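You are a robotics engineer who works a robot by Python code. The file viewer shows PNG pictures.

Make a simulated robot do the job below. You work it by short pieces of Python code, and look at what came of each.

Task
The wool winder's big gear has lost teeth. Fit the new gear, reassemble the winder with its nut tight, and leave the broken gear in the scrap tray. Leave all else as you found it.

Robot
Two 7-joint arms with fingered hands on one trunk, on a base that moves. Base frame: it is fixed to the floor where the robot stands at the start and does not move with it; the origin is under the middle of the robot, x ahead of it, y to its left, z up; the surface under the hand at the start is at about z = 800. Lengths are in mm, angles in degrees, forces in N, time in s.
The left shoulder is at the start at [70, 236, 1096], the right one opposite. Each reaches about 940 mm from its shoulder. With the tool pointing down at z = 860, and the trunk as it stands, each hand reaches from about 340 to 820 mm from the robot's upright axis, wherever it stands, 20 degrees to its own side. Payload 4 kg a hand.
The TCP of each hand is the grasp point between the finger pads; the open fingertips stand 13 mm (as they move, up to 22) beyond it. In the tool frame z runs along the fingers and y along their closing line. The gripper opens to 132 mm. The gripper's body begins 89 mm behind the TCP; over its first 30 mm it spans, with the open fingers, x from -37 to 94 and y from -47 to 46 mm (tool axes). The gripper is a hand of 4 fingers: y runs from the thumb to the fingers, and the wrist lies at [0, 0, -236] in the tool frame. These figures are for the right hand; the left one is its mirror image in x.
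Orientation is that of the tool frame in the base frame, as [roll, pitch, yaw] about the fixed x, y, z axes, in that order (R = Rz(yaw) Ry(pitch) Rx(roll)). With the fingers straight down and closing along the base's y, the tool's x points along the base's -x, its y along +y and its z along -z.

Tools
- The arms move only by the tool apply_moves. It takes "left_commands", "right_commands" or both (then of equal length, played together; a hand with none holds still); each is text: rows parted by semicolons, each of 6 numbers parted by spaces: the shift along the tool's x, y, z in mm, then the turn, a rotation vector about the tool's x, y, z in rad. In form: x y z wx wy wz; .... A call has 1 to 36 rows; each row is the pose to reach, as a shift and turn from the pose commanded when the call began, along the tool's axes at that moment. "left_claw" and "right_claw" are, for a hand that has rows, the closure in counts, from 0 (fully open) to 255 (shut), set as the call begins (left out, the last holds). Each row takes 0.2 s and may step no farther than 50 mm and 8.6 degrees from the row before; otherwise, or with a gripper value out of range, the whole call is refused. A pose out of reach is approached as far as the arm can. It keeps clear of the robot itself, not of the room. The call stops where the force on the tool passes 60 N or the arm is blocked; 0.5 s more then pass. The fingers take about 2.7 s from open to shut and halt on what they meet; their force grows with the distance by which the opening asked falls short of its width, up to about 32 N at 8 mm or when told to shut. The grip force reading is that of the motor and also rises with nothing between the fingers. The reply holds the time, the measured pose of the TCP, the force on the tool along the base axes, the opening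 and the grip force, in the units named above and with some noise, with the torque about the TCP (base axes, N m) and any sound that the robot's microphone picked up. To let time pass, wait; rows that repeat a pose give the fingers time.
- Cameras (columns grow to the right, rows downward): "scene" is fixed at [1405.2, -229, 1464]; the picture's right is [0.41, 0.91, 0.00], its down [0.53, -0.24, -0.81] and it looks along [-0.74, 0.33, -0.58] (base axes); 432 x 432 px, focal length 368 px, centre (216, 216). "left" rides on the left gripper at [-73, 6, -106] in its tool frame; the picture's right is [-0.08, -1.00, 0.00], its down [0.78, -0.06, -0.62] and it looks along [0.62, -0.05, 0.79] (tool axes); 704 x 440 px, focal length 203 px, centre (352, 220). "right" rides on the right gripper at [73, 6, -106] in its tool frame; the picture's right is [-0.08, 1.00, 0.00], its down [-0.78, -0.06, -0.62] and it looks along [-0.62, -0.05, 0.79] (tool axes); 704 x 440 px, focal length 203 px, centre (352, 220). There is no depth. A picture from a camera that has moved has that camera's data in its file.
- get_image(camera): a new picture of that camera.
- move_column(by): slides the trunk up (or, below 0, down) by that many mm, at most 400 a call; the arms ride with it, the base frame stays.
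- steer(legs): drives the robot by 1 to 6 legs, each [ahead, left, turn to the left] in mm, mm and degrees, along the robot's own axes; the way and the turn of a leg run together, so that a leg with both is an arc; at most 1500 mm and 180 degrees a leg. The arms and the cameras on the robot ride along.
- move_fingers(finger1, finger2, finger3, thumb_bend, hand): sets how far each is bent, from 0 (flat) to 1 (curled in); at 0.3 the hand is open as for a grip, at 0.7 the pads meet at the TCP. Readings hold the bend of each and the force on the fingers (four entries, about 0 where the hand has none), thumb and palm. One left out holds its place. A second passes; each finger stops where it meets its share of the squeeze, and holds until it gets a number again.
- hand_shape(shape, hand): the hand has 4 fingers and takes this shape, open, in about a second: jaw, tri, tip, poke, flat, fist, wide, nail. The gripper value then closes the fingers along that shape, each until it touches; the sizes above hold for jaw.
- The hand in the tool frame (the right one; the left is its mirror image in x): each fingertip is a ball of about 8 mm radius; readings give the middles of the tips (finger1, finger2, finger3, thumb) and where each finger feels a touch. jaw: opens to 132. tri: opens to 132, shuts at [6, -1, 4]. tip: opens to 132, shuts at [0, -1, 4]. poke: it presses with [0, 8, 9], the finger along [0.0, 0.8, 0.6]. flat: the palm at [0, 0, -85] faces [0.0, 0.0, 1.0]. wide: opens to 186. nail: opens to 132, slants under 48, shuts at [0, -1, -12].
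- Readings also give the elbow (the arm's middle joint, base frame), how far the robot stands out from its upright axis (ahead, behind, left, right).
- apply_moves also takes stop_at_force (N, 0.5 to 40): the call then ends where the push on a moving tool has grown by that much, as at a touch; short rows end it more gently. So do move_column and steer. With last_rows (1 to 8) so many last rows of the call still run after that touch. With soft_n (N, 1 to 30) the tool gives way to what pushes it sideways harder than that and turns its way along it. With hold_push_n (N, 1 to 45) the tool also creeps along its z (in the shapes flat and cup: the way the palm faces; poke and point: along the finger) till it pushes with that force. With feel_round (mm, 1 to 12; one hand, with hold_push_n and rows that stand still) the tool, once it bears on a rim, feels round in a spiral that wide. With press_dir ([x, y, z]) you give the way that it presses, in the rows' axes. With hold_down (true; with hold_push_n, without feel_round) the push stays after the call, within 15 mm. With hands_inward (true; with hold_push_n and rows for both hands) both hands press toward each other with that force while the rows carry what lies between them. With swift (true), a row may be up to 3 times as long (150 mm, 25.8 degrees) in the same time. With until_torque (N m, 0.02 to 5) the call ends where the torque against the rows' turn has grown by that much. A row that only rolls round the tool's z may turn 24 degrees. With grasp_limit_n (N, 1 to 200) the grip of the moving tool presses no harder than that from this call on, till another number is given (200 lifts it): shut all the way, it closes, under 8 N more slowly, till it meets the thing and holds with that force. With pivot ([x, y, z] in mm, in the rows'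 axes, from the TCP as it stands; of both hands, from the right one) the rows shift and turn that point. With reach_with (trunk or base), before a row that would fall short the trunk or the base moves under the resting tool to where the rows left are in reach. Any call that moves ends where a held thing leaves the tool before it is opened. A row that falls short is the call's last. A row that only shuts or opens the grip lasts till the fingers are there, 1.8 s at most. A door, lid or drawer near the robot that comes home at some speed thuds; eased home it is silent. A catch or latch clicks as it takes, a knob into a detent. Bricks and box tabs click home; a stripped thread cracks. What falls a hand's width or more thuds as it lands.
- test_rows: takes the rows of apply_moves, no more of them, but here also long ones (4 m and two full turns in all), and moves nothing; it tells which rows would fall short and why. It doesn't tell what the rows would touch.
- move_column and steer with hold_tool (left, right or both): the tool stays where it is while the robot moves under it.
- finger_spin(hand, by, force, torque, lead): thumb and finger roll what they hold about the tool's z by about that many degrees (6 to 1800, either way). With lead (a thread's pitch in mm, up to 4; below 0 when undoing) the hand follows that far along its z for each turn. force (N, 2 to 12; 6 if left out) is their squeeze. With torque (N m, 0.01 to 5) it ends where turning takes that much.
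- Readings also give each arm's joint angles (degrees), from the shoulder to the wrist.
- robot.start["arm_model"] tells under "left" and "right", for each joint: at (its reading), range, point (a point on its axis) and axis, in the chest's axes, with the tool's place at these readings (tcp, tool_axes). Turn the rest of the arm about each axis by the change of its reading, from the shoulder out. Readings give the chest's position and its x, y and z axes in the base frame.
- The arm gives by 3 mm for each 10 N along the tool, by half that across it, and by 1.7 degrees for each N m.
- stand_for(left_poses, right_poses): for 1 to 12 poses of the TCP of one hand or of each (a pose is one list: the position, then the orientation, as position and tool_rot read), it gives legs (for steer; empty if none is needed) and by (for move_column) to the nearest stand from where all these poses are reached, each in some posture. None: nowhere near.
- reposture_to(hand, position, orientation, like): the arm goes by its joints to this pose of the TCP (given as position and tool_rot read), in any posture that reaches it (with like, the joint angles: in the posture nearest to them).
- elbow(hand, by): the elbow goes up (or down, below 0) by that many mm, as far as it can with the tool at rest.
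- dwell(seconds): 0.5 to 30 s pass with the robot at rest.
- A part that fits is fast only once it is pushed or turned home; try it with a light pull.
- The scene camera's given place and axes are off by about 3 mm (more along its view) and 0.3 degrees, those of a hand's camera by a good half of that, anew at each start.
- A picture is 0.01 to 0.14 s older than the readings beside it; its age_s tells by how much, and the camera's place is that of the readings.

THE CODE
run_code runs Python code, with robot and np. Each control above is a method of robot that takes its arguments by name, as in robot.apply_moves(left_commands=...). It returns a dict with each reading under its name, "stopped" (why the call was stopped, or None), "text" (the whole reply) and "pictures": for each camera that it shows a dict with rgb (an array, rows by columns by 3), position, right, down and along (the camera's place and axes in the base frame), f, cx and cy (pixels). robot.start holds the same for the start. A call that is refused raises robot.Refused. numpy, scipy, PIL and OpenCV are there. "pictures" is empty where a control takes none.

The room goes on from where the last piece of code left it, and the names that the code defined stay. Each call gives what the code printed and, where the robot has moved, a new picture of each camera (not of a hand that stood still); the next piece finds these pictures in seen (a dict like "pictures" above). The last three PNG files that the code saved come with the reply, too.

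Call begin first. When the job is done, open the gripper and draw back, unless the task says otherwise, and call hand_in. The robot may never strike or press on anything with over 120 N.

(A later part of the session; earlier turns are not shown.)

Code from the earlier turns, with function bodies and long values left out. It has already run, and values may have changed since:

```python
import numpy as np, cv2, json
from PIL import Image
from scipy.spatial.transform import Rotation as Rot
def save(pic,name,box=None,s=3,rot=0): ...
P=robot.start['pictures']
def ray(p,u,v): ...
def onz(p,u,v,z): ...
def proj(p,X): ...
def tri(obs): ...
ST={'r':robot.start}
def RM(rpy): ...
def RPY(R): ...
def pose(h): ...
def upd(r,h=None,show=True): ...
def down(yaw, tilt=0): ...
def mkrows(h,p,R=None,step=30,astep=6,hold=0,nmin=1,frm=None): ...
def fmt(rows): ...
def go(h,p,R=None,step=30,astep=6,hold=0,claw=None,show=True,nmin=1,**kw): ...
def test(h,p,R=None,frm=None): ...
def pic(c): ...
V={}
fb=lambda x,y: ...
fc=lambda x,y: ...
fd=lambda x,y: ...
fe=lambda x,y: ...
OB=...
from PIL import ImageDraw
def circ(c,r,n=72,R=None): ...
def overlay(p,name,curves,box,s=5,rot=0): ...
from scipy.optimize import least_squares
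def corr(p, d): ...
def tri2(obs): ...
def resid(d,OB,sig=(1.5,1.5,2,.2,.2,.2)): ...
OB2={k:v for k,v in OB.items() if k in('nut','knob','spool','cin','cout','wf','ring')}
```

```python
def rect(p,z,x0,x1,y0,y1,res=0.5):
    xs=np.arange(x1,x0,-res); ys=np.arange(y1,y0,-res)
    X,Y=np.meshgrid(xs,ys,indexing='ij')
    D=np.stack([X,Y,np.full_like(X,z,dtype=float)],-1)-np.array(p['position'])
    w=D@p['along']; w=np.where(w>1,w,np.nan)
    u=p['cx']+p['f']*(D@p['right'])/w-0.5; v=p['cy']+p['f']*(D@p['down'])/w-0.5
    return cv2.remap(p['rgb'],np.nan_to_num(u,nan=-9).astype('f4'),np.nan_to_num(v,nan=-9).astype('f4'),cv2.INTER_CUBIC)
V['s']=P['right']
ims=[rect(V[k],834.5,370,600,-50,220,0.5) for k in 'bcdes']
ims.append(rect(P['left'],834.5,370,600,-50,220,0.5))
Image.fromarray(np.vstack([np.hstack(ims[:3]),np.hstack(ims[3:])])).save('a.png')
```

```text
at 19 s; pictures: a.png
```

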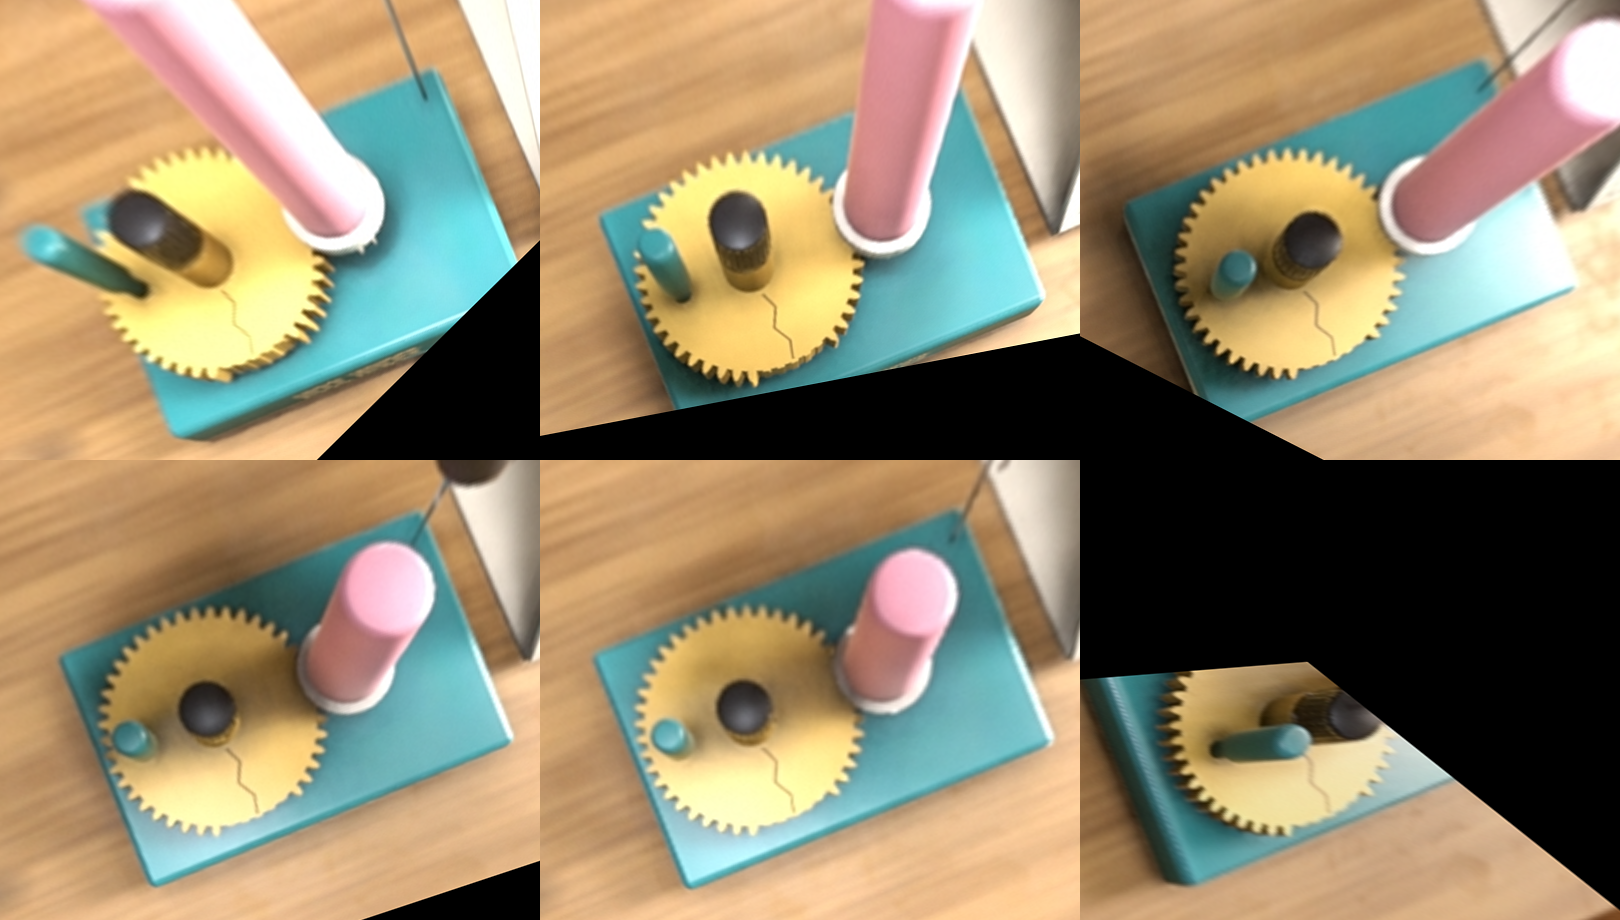

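```python
def goto(h,p,R=None,tol=0.5,n=3,**kw):
    r=go(h,p,R,show=False,**kw)
    for i in range(n):
        if r.get('stopped'): break
        p0,R0=pose(h)
        ang=0 if R is None else np.degrees(np.linalg.norm(Rot.from_matrix(R0.T@R).as_rotvec()))
        if np.linalg.norm(p0-p)<tol and ang<0.35: break
        r=go(h,p,R,hold=1,show=False)
    return upd(r,h)
def claw(h,c,n=3,**kw):
    return upd(robot.apply_moves(**{h+'_commands':fmt([np.zeros(6)]*n),h+'_claw':c},**kw),h)
def tips(h):
    q=ST['r']; print(h,'tips',q[h+'_fingertips'],'bend',q[h+'_bend'],'J',q[h+'_joint angles'],'elbow',q[h+'_elbow'])
    for k in q:
        if k.startswith(h) and 'touch' in k and k in LAST: print(k,q[k])
LAST={}
_upd=upd
def upd(r,h=None,show=True):
    LAST.clear(); LAST.update({k:v for k,v in r.items() if k!='pictures'}); return _upd(r,h,show)
go('right',[470,100,1010],down(23))
go('right',[470,100,1010],down(112))
goto('right',[494.6,49,985],down(112))
tips('right')
V['f']=pic('right')
upd(robot.hand_shape(shape='tip',hand='right'),'right'); tips('right')
V['g']=pic('right')
claw('right',170); tips('right')
V['h']=pic('right')
Image.fromarray(V['f']['rgb']).save('a.png');Image.fromarray(V['g']['rgb']).save('b.png')
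```

```text
t=20.0 right p=[469.6, 99.9, 1007.6] rot=[180.0, -0.1, -156.9] F=[-0.5, 0.6, -0.3] T=[0.0, 0.02, -0.01] w=131.1 g=0.1 ff=[0.0, 0.0, 0.1, 0.1, 0.0, 0.0]
  > right joints allow a turn about the tool's z of: [110.0, -180.0]
t=23.4 right p=[469.3, 100.1, 1011.8] rot=[-179.9, -0.1, -67.7] F=[1.3, 0.2, 0.7] T=[0.0, 0.01, 0.01] w=131.1 g=0.0 ff=[0.1, 0.1, 0.0, 0.1, 0.1, 0.0]
  > right joints allow a turn about the tool's z of: [200.0, -100.0]
t=26.0 right p=[493.7, 48.5, 984.6] rot=[-179.8, 0.2, -67.7] F=[-0.5, 0.3, -0.5] T=[-0.01, 0.0, -0.02] w=131.1 g=0.0 ff=[0.1, 0.0, 0.1, 0.1, 0.0, 0.1]
  > right joints allow a turn about the tool's z of: [200.0, -180.0]
right tips [[22.6, 73.4, 5.1], [-0.6, 74.1, 4.8], [-23.5, 73.8, 4.6], [0.2, -75.4, 3.4]] bend [0.3, 0.3, 0.3, 0.3] J [146.5, -4.9, -130.9, 93.0, -38.4, 53.5, -9.6] elbow [277.3, -180.2, 1374.0]
t=26.9 right p=[493.8, 48.7, 984.8] rot=[-179.8, 0.2, -67.7] F=[-0.3, 0.5, -1.1] T=[-0.01, -0.01, -0.02] w=131.5 g=0.0 ff=[0.0, 0.0, 0.0, 0.0, 0.1, 0.1]
right tips [[22.8, 101.4, -11.4], [-0.6, 74.1, 4.8], [-22.9, 101.1, -10.7], [0.8, -74.6, 2.9]] bend [0.02, 0.3, 0.02, 0.27] J [146.5, -4.9, -130.9, 93.0, -38.4, 53.6, -9.5] elbow [277.3, -180.2, 1374.0]
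t=29.4 right p=[493.8, 48.7, 984.8] rot=[-179.8, 0.2, -67.7] F=[-0.1, -1.0, -0.7] T=[0.0, 0.01, 0.0] w=42.3 g=0.1 ff=[0.0, 0.1, 0.0, 0.0, 0.1, 0.0]
  > right joints allow a turn about the tool's z of: [200.0, -180.0]
right tips [[22.8, 101.4, -11.4], [0.6, 29.1, 6.0], [-22.9, 101.1, -10.7], [0.5, -32.2, 5.0]] bend [0.02, 0.57, 0.02, 0.57] J [146.5, -4.9, -130.9, 93.0, -38.4, 53.6, -9.5] elbow [277.3, -180.2, 1374.0]
at 29 s; pictures: scene, right, a.png, b.png
```

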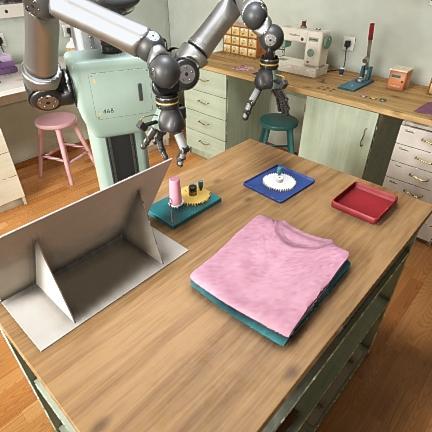

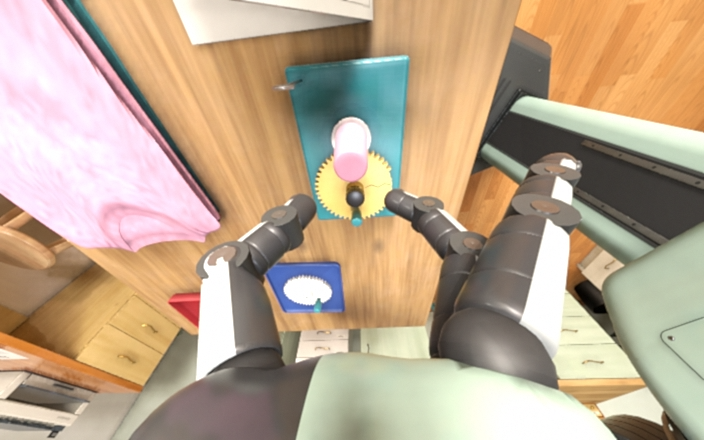

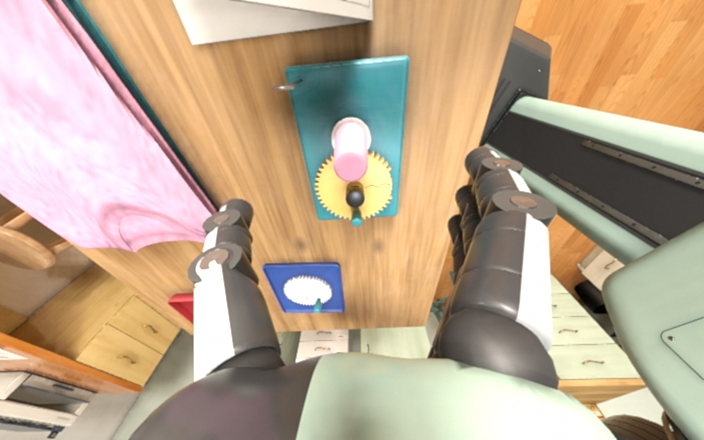

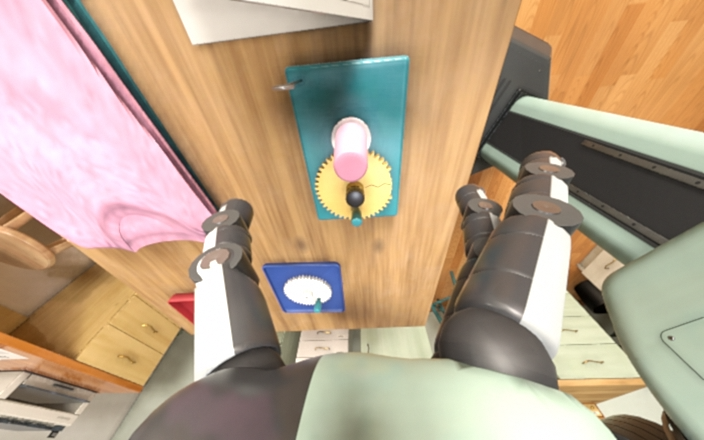

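```python
def sph(p,c,r,n=48):
    c=np.array(c,float); d=c-p['position']; D=np.linalg.norm(d); d/=D
    a=np.cross(d,[0.3,0.5,0.8]); a/=np.linalg.norm(a); b=np.cross(d,a)
    rr=r*np.sqrt(1-(r/D)**2); cc=c-d*r*r/D
    t=np.linspace(0,2*np.pi,n+1); return cc+rr*(np.outer(np.cos(t),a)+np.outer(np.sin(t),b))
def tipw(h):
    p0,R0=pose(h); return [p0+R0@np.array(t) for t in ST['r'][h+'_fingertips']]
p=V['h']
NUT=np.array([468,115,861.8]); SP=np.array([494.6,48.7,918.1])
cv=[sph(p,t,8) for t in tipw('right')]+[circ(SP,16),circ([*SP[:2],838],24),circ(NUT,12),circ([*NUT[:2],834.5],57.5)]
overlay(p,'a.png',cv,(270,100,430,240),8)
```

```text
at 29 s; pictures: a.png
```

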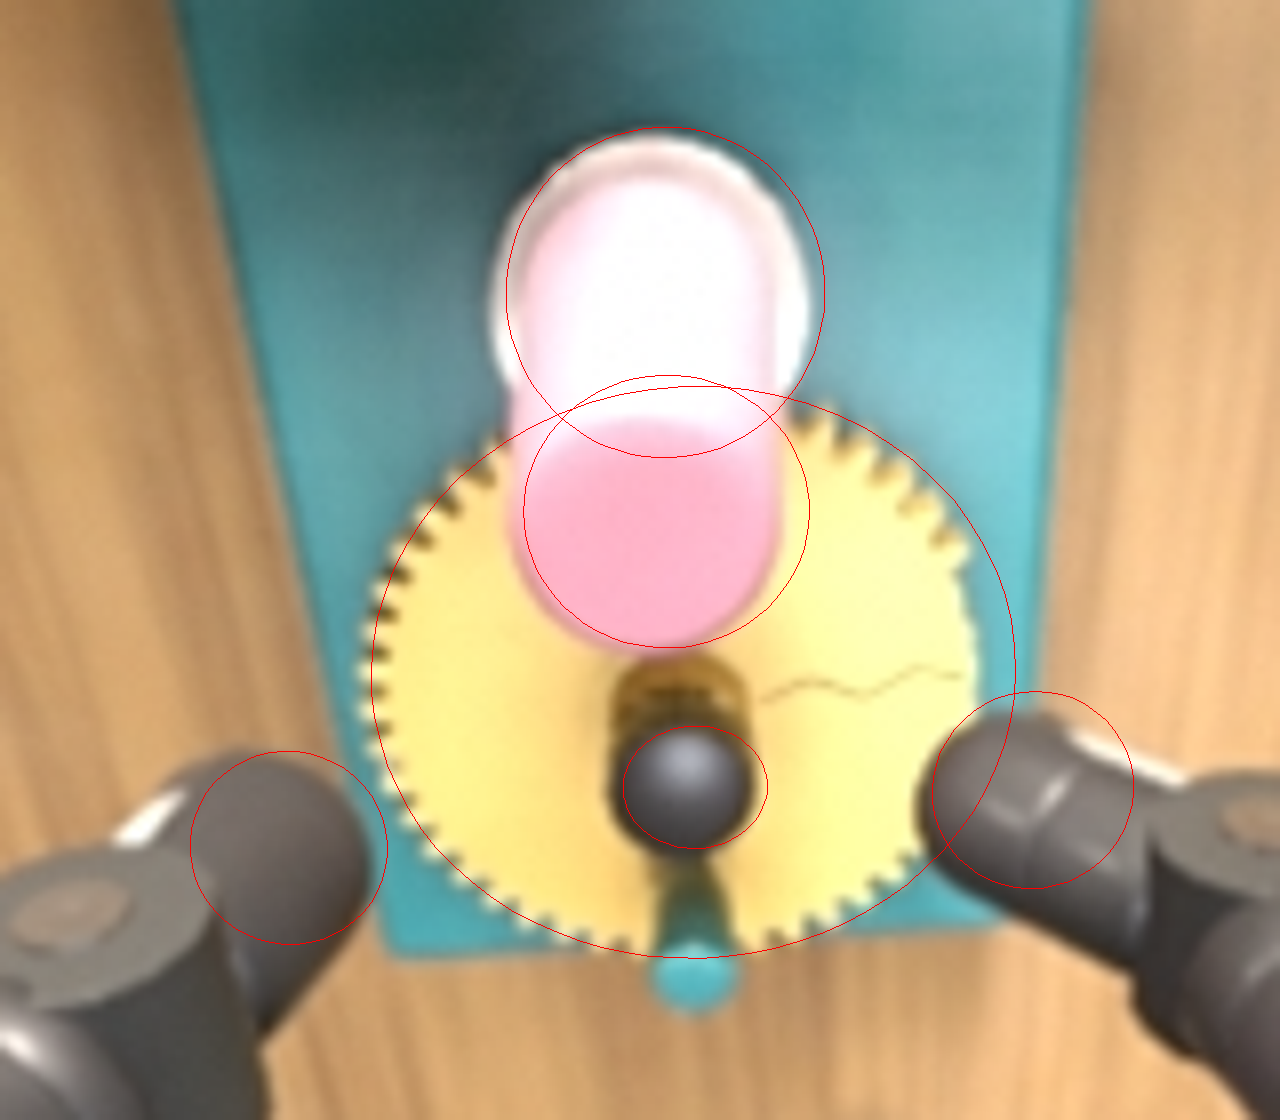

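```python
goto('right',[468,115,950],down(112))
CAL=[]
def snap(h='right'):
    upd(robot.dwell(seconds=0.5),h,False); p=pic(h); p['tcp']=pose(h); p['J']=ST['r'][h+'_joint angles']; p['tips']=ST['r'][h+'_fingertips']; return p
def roll(h,deg,step=12):
    n=int(np.ceil(abs(deg)/step)); rows=[[0,0,0,0,0,np.radians(deg)*(i+1)/n] for i in range(n)]
    return upd(robot.apply_moves(**{h+'_commands':fmt(rows)}),h)
CAL.append(snap()); print(CAL[-1]['J'])
for a in (-45,-45,135,45,-90):
    roll('right',a); CAL.append(snap()); print(CAL[-1]['J'],CAL[-1]['tcp'][0])
ims=[np.array(Image.fromarray(p['rgb']).crop((282,90,422,230)).resize((560,560),Image.BICUBIC)) for p in CAL]
Image.fromarray(np.vstack([np.hstack(ims[:3]),np.hstack(ims[3:])])).save('a.png')
```

```text
t=31.9 right p=[467.0, 114.1, 952.1] rot=[-179.9, 0.0, -67.8] F=[0.4, -0.2, 1.0] T=[-0.01, 0.02, -0.02] w=42.3 g=0.0 ff=[0.0, 0.1, 0.0, 0.1, 0.0, 0.0]
  > right joints allow a turn about the tool's z of: [190.0, -30.0]
[142.2, -12.1, -125.3, 89.7, -39.6, 50.7, -3.1]
t=33.7 right p=[467.0, 113.7, 952.5] rot=[179.6, 0.2, -22.6] F=[-0.5, 0.4, 0.6] T=[-0.02, -0.05, -0.02] w=42.3 g=0.0 ff=[0.0, 0.0, 0.1, 0.1, 0.0, 0.1]
  > right joints allow a turn about the tool's z of: [240.0, -30.0]
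[143.0, -12.7, -126.5, 89.4, -37.8, 51.8, -47.3] [467.  113.7 952.5]
t=35.4 right p=[466.5, 114.6, 952.6] rot=[179.7, 0.4, 22.2] F=[-0.1, -0.2, 0.1] T=[-0.01, -0.01, 0.0] w=42.3 g=0.1 ff=[0.0, 0.1, 0.1, 0.0, 0.0, 0.0]
  > right joints allow a turn about the tool's z of: [280.0, -20.0]
[143.8, -13.3, -127.5, 89.6, -35.7, 52.4, -90.9] [466.6 114.5 952.6]
t=38.8 right p=[466.7, 113.8, 952.6] rot=[179.8, -0.1, -112.9] F=[0.2, 0.3, 0.1] T=[-0.04, 0.01, 0.01] w=42.3 g=0.1 ff=[0.0, 0.0, 0.0, 0.2, 0.1, 0.0]
  > right joints allow a turn about the tool's z of: [150.0, -150.0]
[128.3, -8.0, -107.8, 83.4, -70.7, 40.4, 25.1] [466.6 113.8 952.5]
t=40.5 right p=[469.3, 115.5, 950.3] rot=[-179.8, -0.2, -158.1] F=[-0.1, -0.3, -0.4] T=[-0.03, -0.02, -0.01] w=42.3 g=0.0 ff=[0.0, 0.1, 0.0, 0.0, 0.0, 0.1]
  > right joints allow a turn about the tool's z of: [100.0, -150.0]
[128.6, -8.3, -108.2, 83.5, -70.3, 40.6, 70.4] [469.3 115.4 950.2]
t=42.9 right p=[468.7, 116.6, 949.8] rot=[179.9, -0.1, -67.7] F=[0.1, 0.0, -0.7] T=[0.02, 0.0, -0.01] w=42.3 g=0.1 ff=[0.0, 0.0, 0.0, 0.0, 0.0, 0.0]
  > right joints allow a turn about the tool's z of: [190.0, -50.0]
[139.3, -11.0, -121.6, 88.3, -47.3, 49.1, -7.5] [469.  114.1 950.5]
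at 43 s; pictures: scene, right, a.png
```

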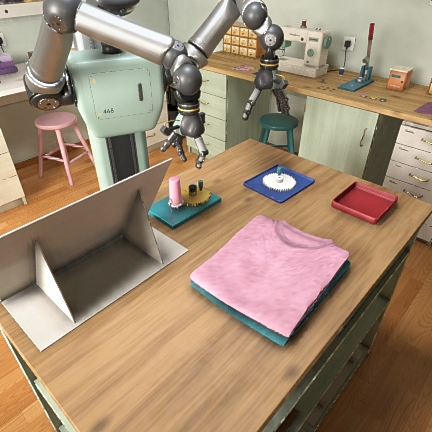

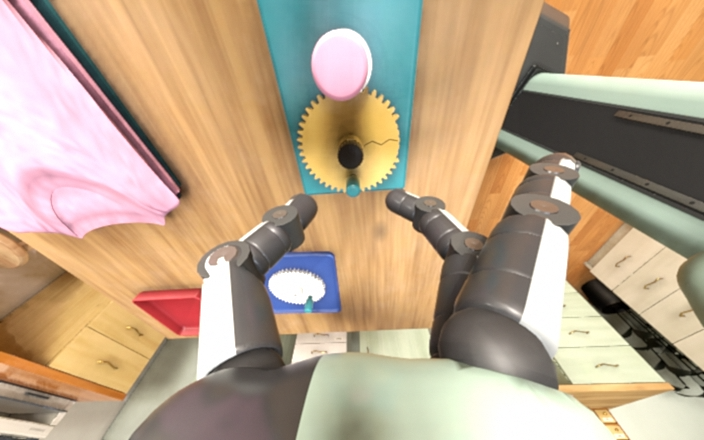

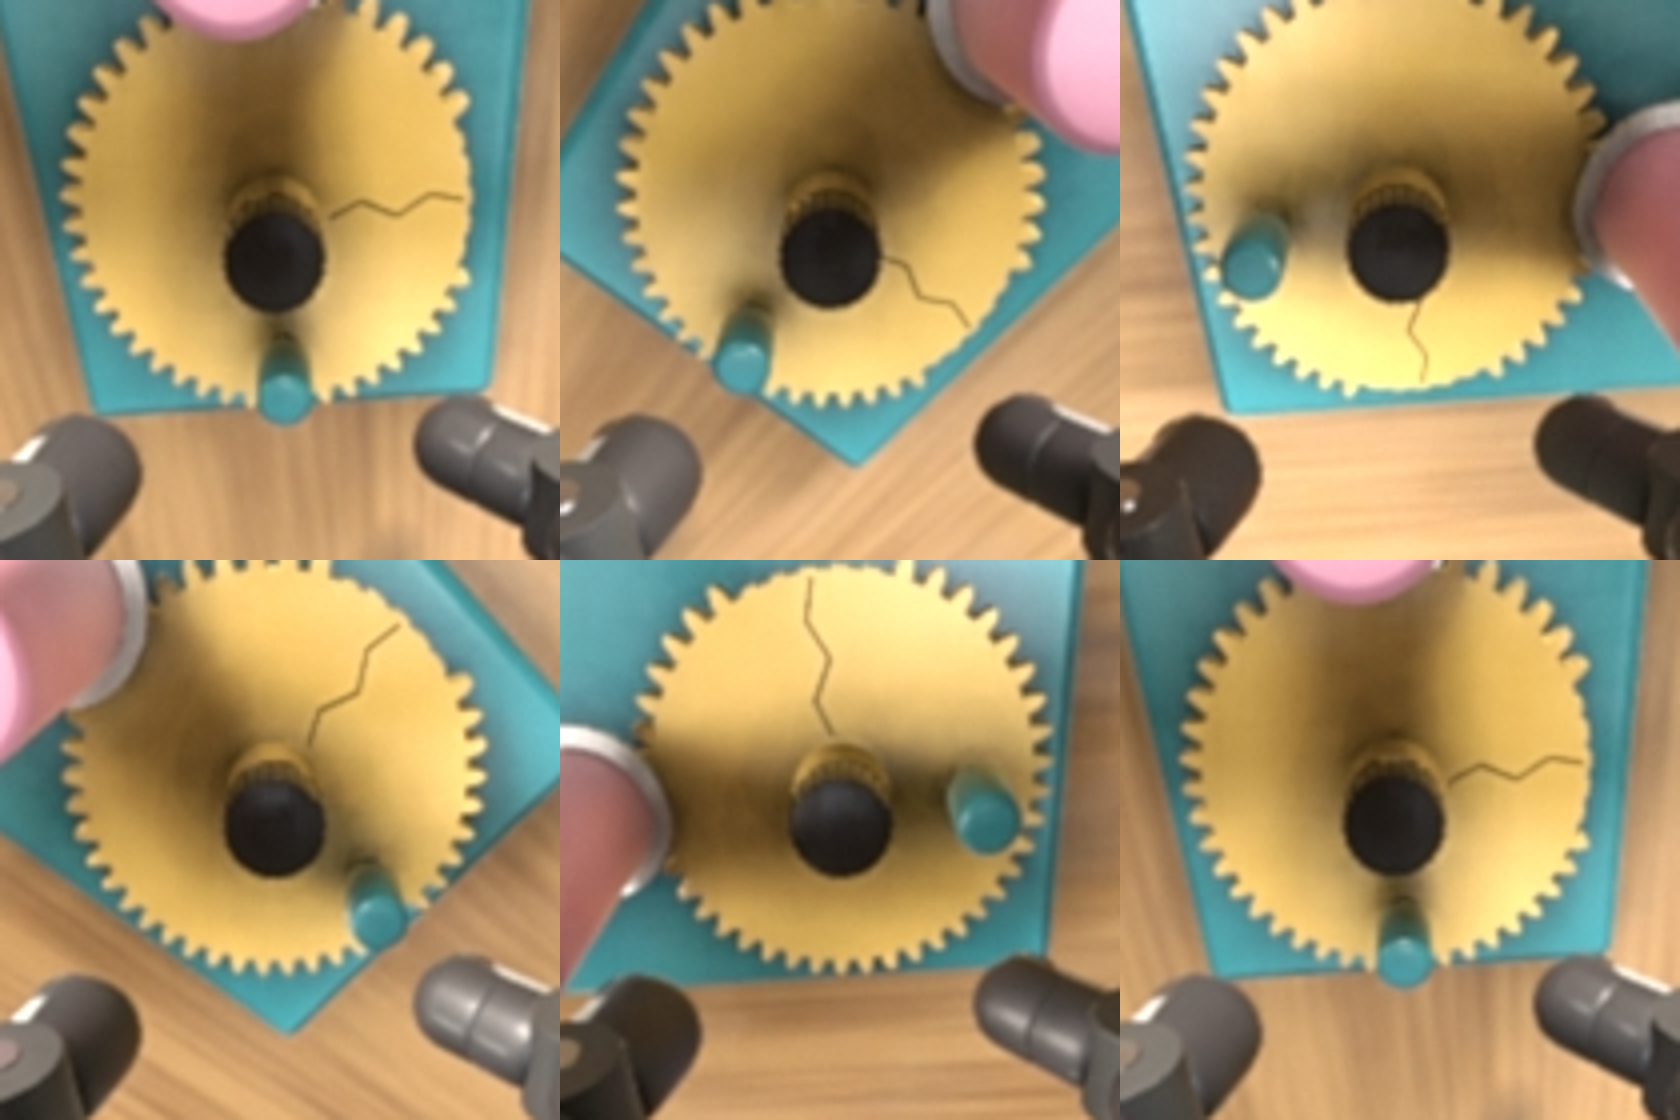

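```python
g=lambda i,x,y:(CAL[i],282+(x-560*(i%3))/4,90+(y-560*(i//3))/4)
OB3={k:list(v) for k,v in OB2.items()}
OB3['nut']+=[g(0,275,261),g(1,830,258),g(2,1398,252),g(3,275,828),g(4,841,828),g(5,1394,826)]
OB3['knob']+=[g(0,285,398),g(1,741,367),g(2,1252,270),g(3,380,922),g(4,989,826),g(5,1405,961)]
OB3['cin']+=[g(0,332,217),g(3,310,746),g(4,832,733),g(5,1450,781)]
OB3['cout']+=[g(0,462,199),g(1,968,325),g(2,1422,380),g(3,399,626),g(4,811,579),g(5,1581,762)]
for sig in [(1.5,1.5,2,.2,.2,.2),(10,10,10,2,2,2)]:
    s=least_squares(resid,np.zeros(6),args=(OB3,np.array(sig)))
    print(s.x,np.sqrt(np.mean(s.fun[:-6]**2))*.4)
    for k,o in OB3.items():
        X,e=tri([(corr(p,s.x),u,v) for p,u,v in o]); print(k,X,np.array(e).T)
for i,(p,u,v) in enumerate(OB3['nut'][4:]): print(i,onz(p,u,v,862),p['tcp'][0],RPY(p['tcp'][1]))
```

```text
[-1.68  0.29  6.8   0.5   0.65 -0.42] 0.783330425749748
nut [469.42 115.16 862.14] [[-0.2 -0.8 -0.2  1.6  0.7  1.1 -0.5 -0.7 -0.4 -0.5]
 [-0.7  1.3 -0.   0.6  0.4  1.  -1.  -0.3 -0.6 -0.1]]
knob [456.1  146.93 866.93] [[-0.6 -1.4 -0.4  2.   0.7  1.2 -0.7 -1.  -0.5 -0.6]
 [-0.8  0.7 -0.   1.   0.5  1.  -0.9 -0.2 -0.9  0.6]]
spool [495.88  51.13 917.53] [[-0.5 -0.5 -1.   2. ]
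 [-0.4  0.6 -0.1  0.7]]
cin [455.89 108.33 835.38] [[-0.2 -0.4  0.3  1.3  0.8 -0.7 -0.3 -0.2]
 [ 0.2  1.1 -0.6  0.6  0.1 -0.9 -0.7 -0.1]]
cout [425.78  93.14 835.49] [[ 0.6 -0.8  0.3  1.4  0.8  0.7 -0.6 -1.  -0.6 -0.5]
 [-0.8  2.2 -0.3  1.  -0.1  1.1 -0.6 -0.7 -0.6 -0.1]]
wf [564.1   15.53 823.39] [[ 0.2  0.1]
 [-0.4  0.3]]
ring [564.93  15.66 894.28] [[-0.2  0.1]
 [ 0.3 -0.3]]
[-3.36  1.41  8.22  0.92  1.13 -0.47] 0.7631252143927221
nut [469.46 115.14 862.07] [[-0.4 -0.5 -0.1  1.6  0.8  1.2 -0.3 -0.6 -0.3 -0.4]
 [-0.3  1.  -0.3  0.7  0.3  0.9 -1.1 -0.4 -0.5 -0.2]]
knob [456.06 146.67 866.82] [[-0.9 -1.2 -0.2  2.   0.8  1.3 -0.5 -0.9 -0.5 -0.6]
 [-0.4  0.5 -0.4  1.1  0.5  1.  -1.  -0.3 -1.   0.5]]
spool [496.3   51.47 917.36] [[-0.6 -0.4 -1.2  2.2]
 [-0.3  0.3  0.1  0.8]]
cin [455.92 108.22 835.2 ] [[-0.3 -0.2  0.2  1.1  0.8 -0.7 -0.4 -0.2]
 [ 0.4  0.7 -0.9  0.8  0.2 -0.9 -0.7 -0.1]]
cout [426.03  92.91 835.33] [[ 0.4 -0.4  0.1  1.2  0.7  0.7 -0.6 -1.1 -0.7 -0.6]
 [-0.5  1.7 -0.7  1.3 -0.2  1.1 -0.4 -0.8 -0.6 -0.2]]
wf [564.77  16.62 822.37] [[ 0.3  0.1]
 [-0.5  0.4]]
ring [565.28  16.79 893.57] [[-0.1  0. ]
 [ 0.2 -0.1]]
0 [470.43 114.49 862.  ] [466.8 114.2 952.1] [-179.9    0.   -67.8]
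1 [471.38 115.46 862.  ] [467.  113.7 952.5] [179.6   0.2 -22.7]
2 [469.25 114.61 862.  ] [466.6 114.5 952.6] [179.9   0.4  22.1]
3 [468.84 115.24 862.  ] [466.6 113.8 952.5] [ 179.7   -0.1 -112.7]
4 [469.37 115.49 862.  ] [469.3 115.4 950.2] [-179.9   -0.3 -157.8]
5 [469.15 114.59 862.  ] [469.  114.1 950.5] [179.8  -0.1 -67.7]
at 43 s; pictures: none, as the robot has not moved
```

```python
DR=np.array([-1.68,0.29,6.8,0.5,0.65,-0.42])
NUT=np.array([469.4,115.1,862.1]); SP=np.array([495.7,50.3,917.6])
upd(robot.hand_shape(shape='tri',hand='right'),'right')
claw('right',145); tips('right')
R112=down(112)
pS=np.r_[SP[:2],945]-R112@[6,-1,0]
goto('right',pS,R112)
V['i']=p=snap()
q=corr(p,DR)
cv=lambda q:[sph(q,t,8) for t in tipw('right')]+[circ(SP,15.5),circ([*SP[:2],838],24),circ(NUT,12),circ([*NUT[:2],835.4],56.3)]
overlay(q,'a.png',cv(q),(270,100,430,260),7)
overlay(p,'b.png',cv(p),(270,100,430,260),7)
```

```text
t=44.3 right p=[469.4, 114.9, 951.2] rot=[179.8, -0.1, -67.8] F=[1.0, -0.2, 0.0] T=[0.05, -0.02, -0.01] w=132.3 g=0.0 ff=[0.0, 0.1, 0.0, 0.1, 0.1, 0.0]
t=46.8 right p=[469.4, 114.9, 951.2] rot=[179.8, -0.1, -67.8] F=[0.9, -0.6, -0.1] T=[-0.01, 0.0, -0.02] w=56.7 g=0.0 ff=[0.1, 0.0, 0.0, 0.0, 0.0, 0.0]
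  > right joints allow a turn about the tool's z of: [190.0, -50.0]
right tips [[23.1, 35.9, 5.3], [-0.3, 35.9, 5.4], [-23.3, 102.4, -12.6], [0.0, -38.5, 4.3]] bend [0.53, 0.53, 0.02, 0.53] J [139.3, -11.1, -121.7, 88.2, -47.4, 49.2, -7.6] elbow [301.0, -141.7, 1339.5]
t=49.7 right p=[492.3, 55.5, 944.1] rot=[179.9, 0.1, -67.7] F=[0.1, -0.1, 0.8] T=[0.0, 0.03, 0.0] w=56.7 g=0.0 ff=[0.1, 0.1, 0.0, 0.0, 0.0, 0.0]
  > right joints allow a turn about the tool's z of: [200.0, -180.0]
at 50 s; pictures: scene, right, a.png, b.png
```

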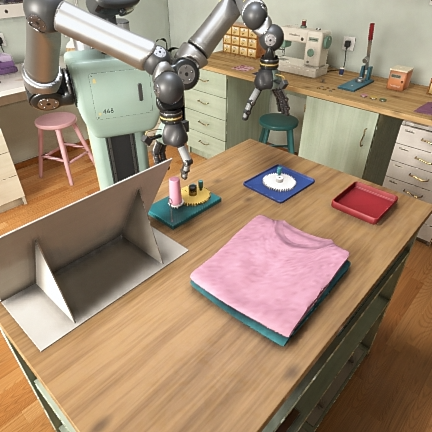

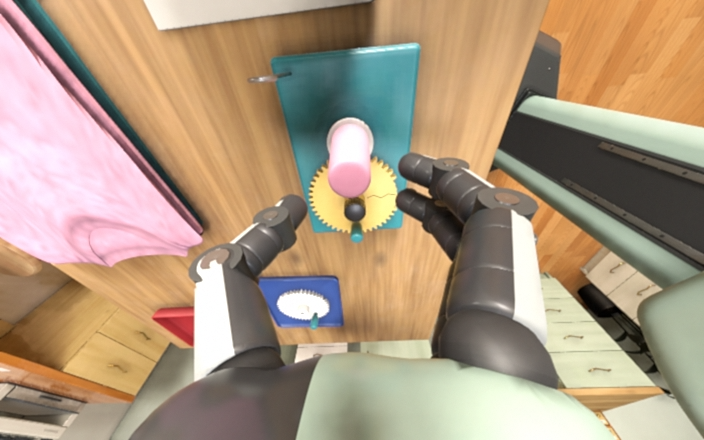

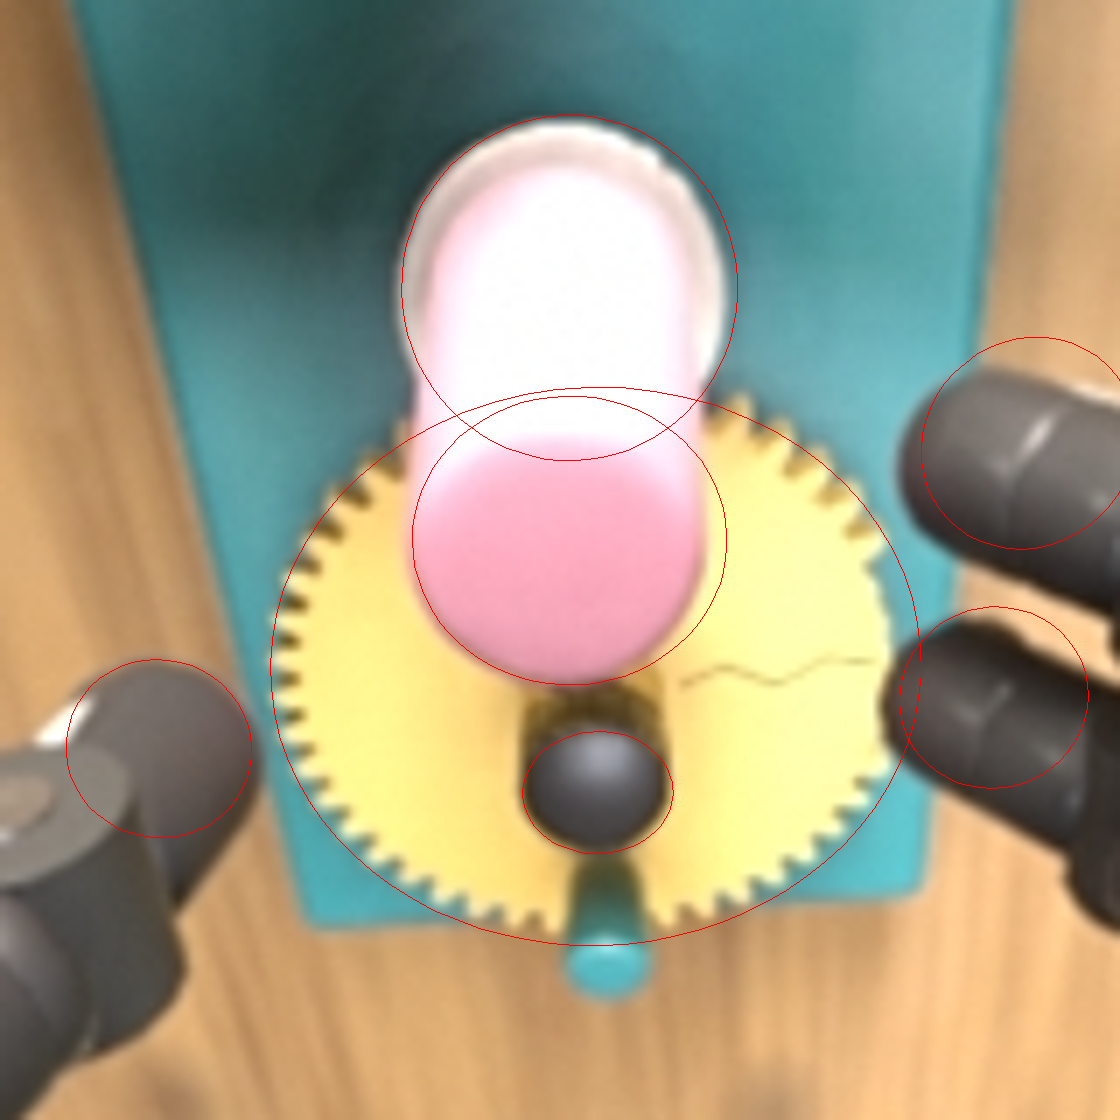

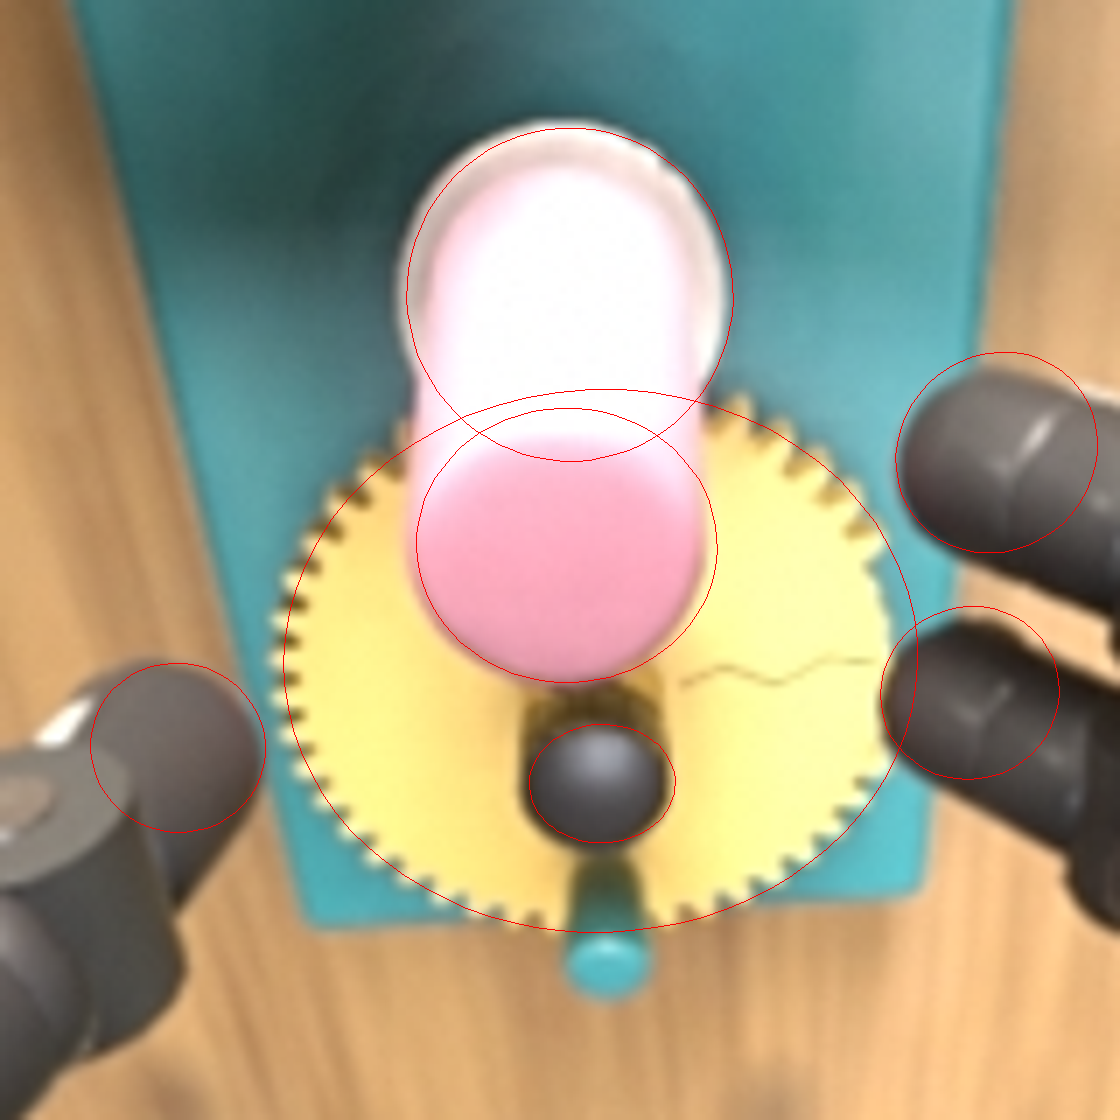

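```python
DR=np.array([0.5,-0.3,0,0,0.15,0])
SP=np.array([495.6,50.0,918])
pS=np.r_[SP[:2],903]-R112@[6,-1,0]
go('right',pS+[0,0,8],R112,step=10,stop_at_force=6)
goto('right',pS,R112,step=5)
print(pS)
V['j']=snap()
claw('right',255,n=8,grasp_limit_n=10); tips('right')
print({k:v for k,v in LAST.items() if k.startswith('right')})
V['k']=p=snap()
q=corr(p,DR)
overlay(q,'a.png',cv(q),(270,100,430,260),7)
```

```text
t=52.0 right p=[493.9, 55.9, 910.7] rot=[-179.7, -0.3, -68.1] F=[-0.4, -0.6, 0.5] T=[-0.02, -0.01, 0.02] w=56.7 g=0.1 ff=[0.0, 0.0, 0.1, 0.1, 0.0, 0.0]
  > right joints allow a turn about the tool's z of: [200.0, -110.0]
t=54.7 right p=[493.5, 55.9, 902.4] rot=[179.9, 0.2, -67.7] F=[0.5, -0.4, 0.2] T=[0.02, 0.0, 0.02] w=56.7 g=0.0 ff=[0.0, 0.0, 0.0, 0.1, 0.0, 0.0]
  > right joints allow a turn about the tool's z of: [200.0, -110.0]
[492.43  55.19 903.  ]
t=58.3 right p=[493.6, 55.8, 902.2] rot=[179.9, 0.3, -67.7] F=[0.0, 0.7, -0.1] T=[0.0, 0.02, 0.02] w=25.4 g=6.9 ff=[3.1, 2.9, 0.0, 0.0, 5.7, 0.1]
  > right joints allow a turn about the tool's z of: [200.0, -110.0]
right tips [[23.5, 15.1, 5.0], [-1.1, 20.6, 4.4], [-22.4, 85.9, 0.0], [0.5, -23.4, 4.0]] bend [0.66, 0.62, 0.18, 0.62] J [135.1, -4.7, -127.1, 94.8, -44.6, 41.6, -10.6] elbow [326.3, -183.1, 1325.2]
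right_touch [[19.1, 10.8, 4.9], [0.3, 14.5, 5.0], None, [2.1, -14.9, 4.4]]
{'right_position': [493.6, 55.8, 902.2], 'right_tool_rot': [179.9, 0.3, -67.7], 'right_contact_force': [0.0, 0.7, -0.1], 'right_mean force': [-0.04, 0.02, 0.05], 'right_torque': [0.0, 0.02, 0.02], 'right_gripper_width': 25.4, 'right_gripper_force': 6.9, 'right_shape': 'tri', 'right_bend': [0.66, 0.62, 0.18, 0.62], 'right_finger forces': [3.1, 2.9, 0.0, 0.0, 5.7, 0.1], 'right_fingertips': [[23.5, 15.1, 5.0], [-1.1, 20.6, 4.4], [-22.4, 85.9, 0.0], [0.5, -23.4, 4.0]], 'right_touch': [[19.1, 10.8, 4.9], [0.3, 14.5, 5.0], None, [2.1, -14.9, 4.4]], 'right_joint angles': [135.1, -4.7, -127.1, 94.8, -44.6, 41.6, -10.6], 'right_elbow': [326.3, -183.1, 1325.2], "right joints allow a turn about the tool's z of": [200.0, -110.0]}
at 59 s; pictures: scene, right, a.png
```

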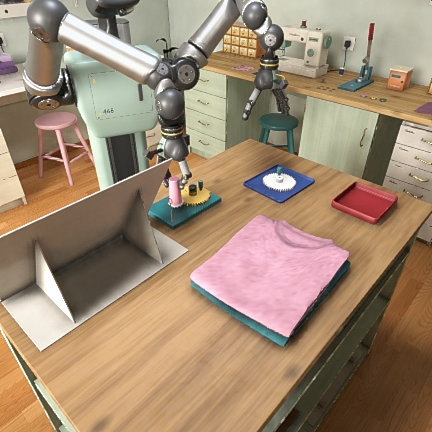

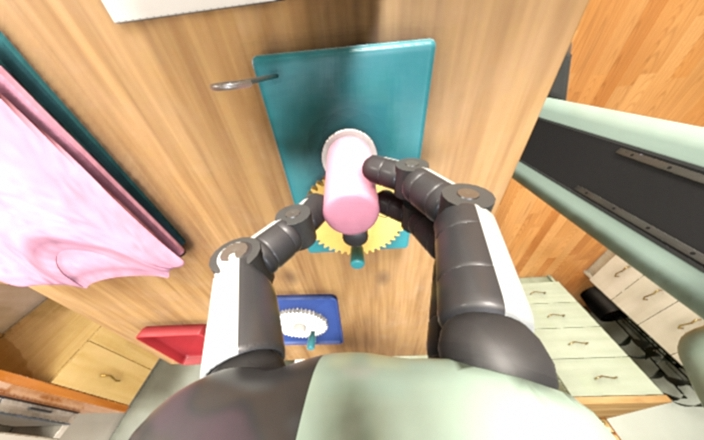

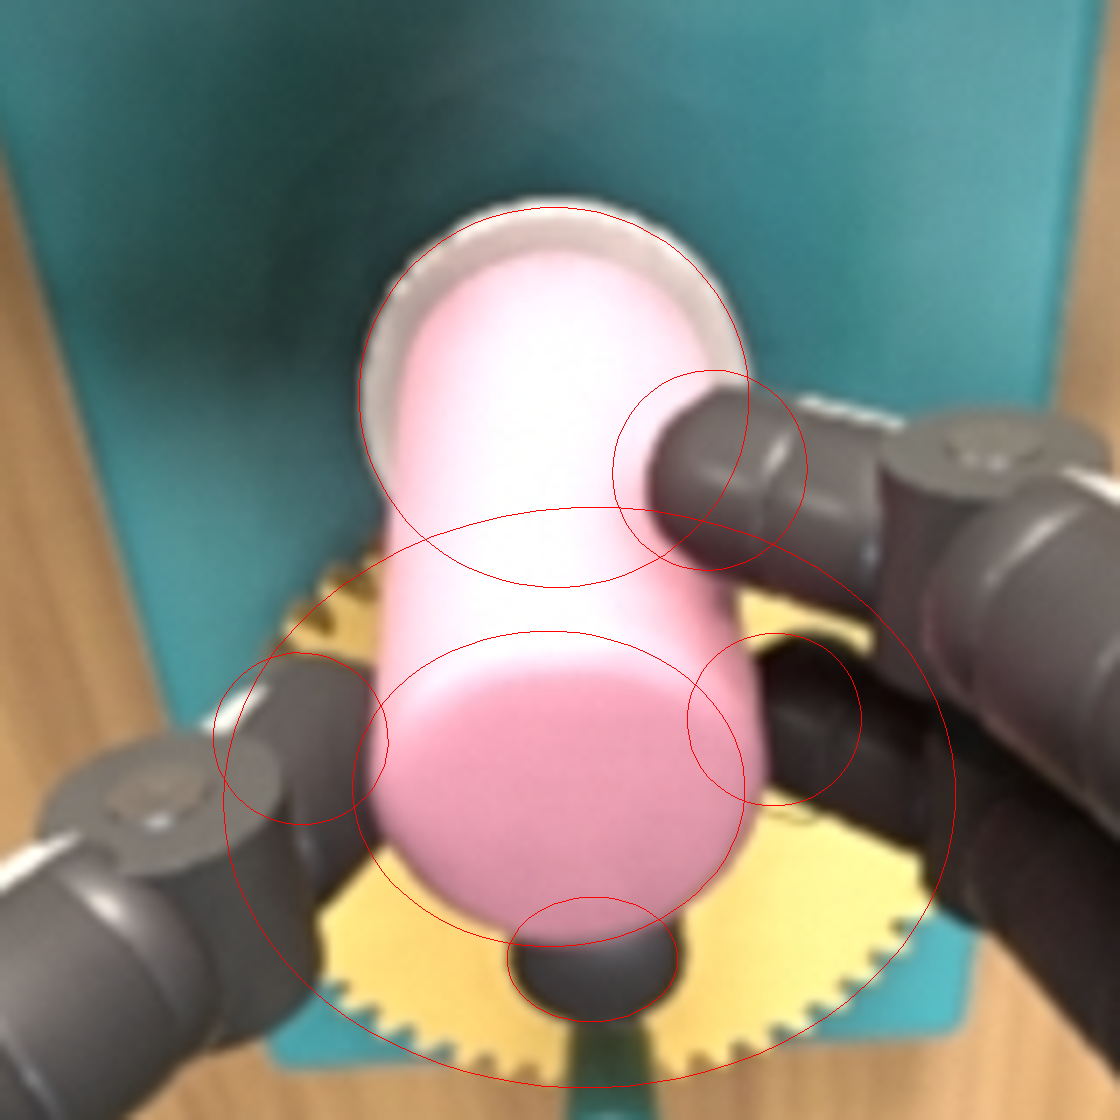

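```python
def mean(h,s=0.5):
    r=upd(robot.dwell(seconds=s),h,False); print(h,'pos',r[h+'_position'],'rot',r[h+'_tool_rot'],'meanF',r.get(h+'_mean force'),'T',r[h+'_torque'],'w',r[h+'_gripper_width'],'ff',r[h+'_finger forces'],'touch',r.get(h+'_touch'))
    return r
SPgrip=pose('right'); SPJ=ST['r']['right_joint angles']
go('right',SPgrip[0]+[0,0,12],SPgrip[1],step=2,stop_at_force=5); mean('right')
go('right',SPgrip[0]+[0,0,35],SPgrip[1],step=4,stop_at_force=5); mean('right')
V['l']=snap(); save(V['l'],'a.png',(270,100,430,260),6)
save(pic('scene'),'b.png',(130,140,250,240),8)
```

```text
t=60.7 right p=[490.7, 56.1, 914.5] rot=[179.9, 0.3, -67.7] F=[-0.5, 0.2, -0.6] T=[0.02, 0.02, -0.01] w=24.8 g=10.3 ff=[4.0, 4.2, 0.0, 0.0, 7.8, 0.1]
  > right joints allow a turn about the tool's z of: [200.0, -120.0]
right pos [490.8, 56.2, 914.4] rot [179.9, 0.2, -67.7] meanF [-0.26, 0.13, -0.49] T [-0.01, 0.0, -0.01] w 24.9 ff [4.4, 4.4, 0.0, 0.0, 8.2, 0.0] touch [[19.2, 11.3, 4.9], [0.0, 15.4, 5.0], None, [2.4, -15.6, 3.4]]
t=62.8 right p=[494.9, 56.7, 936.7] rot=[179.8, 0.2, -67.7] F=[-1.6, -0.2, -1.4] T=[-0.02, 0.07, 0.01] w=24.8 g=9.8 ff=[4.6, 4.7, 0.0, 0.0, 7.7, 0.1]
  > right joints allow a turn about the tool's z of: [200.0, -180.0]
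right pos [495.0, 56.6, 936.7] rot [179.8, 0.2, -67.7] meanF [-0.67, -0.7, -1.11] T [-0.01, 0.05, -0.03] w 24.8 ff [4.6, 4.8, 0.0, 0.1, 7.8, 0.0] touch [[18.5, 11.9, 4.9], [0.6, 15.0, 4.7], None, [1.6, -16.0, 2.5]]
at 64 s; pictures: scene, right, a.png, b.png
```

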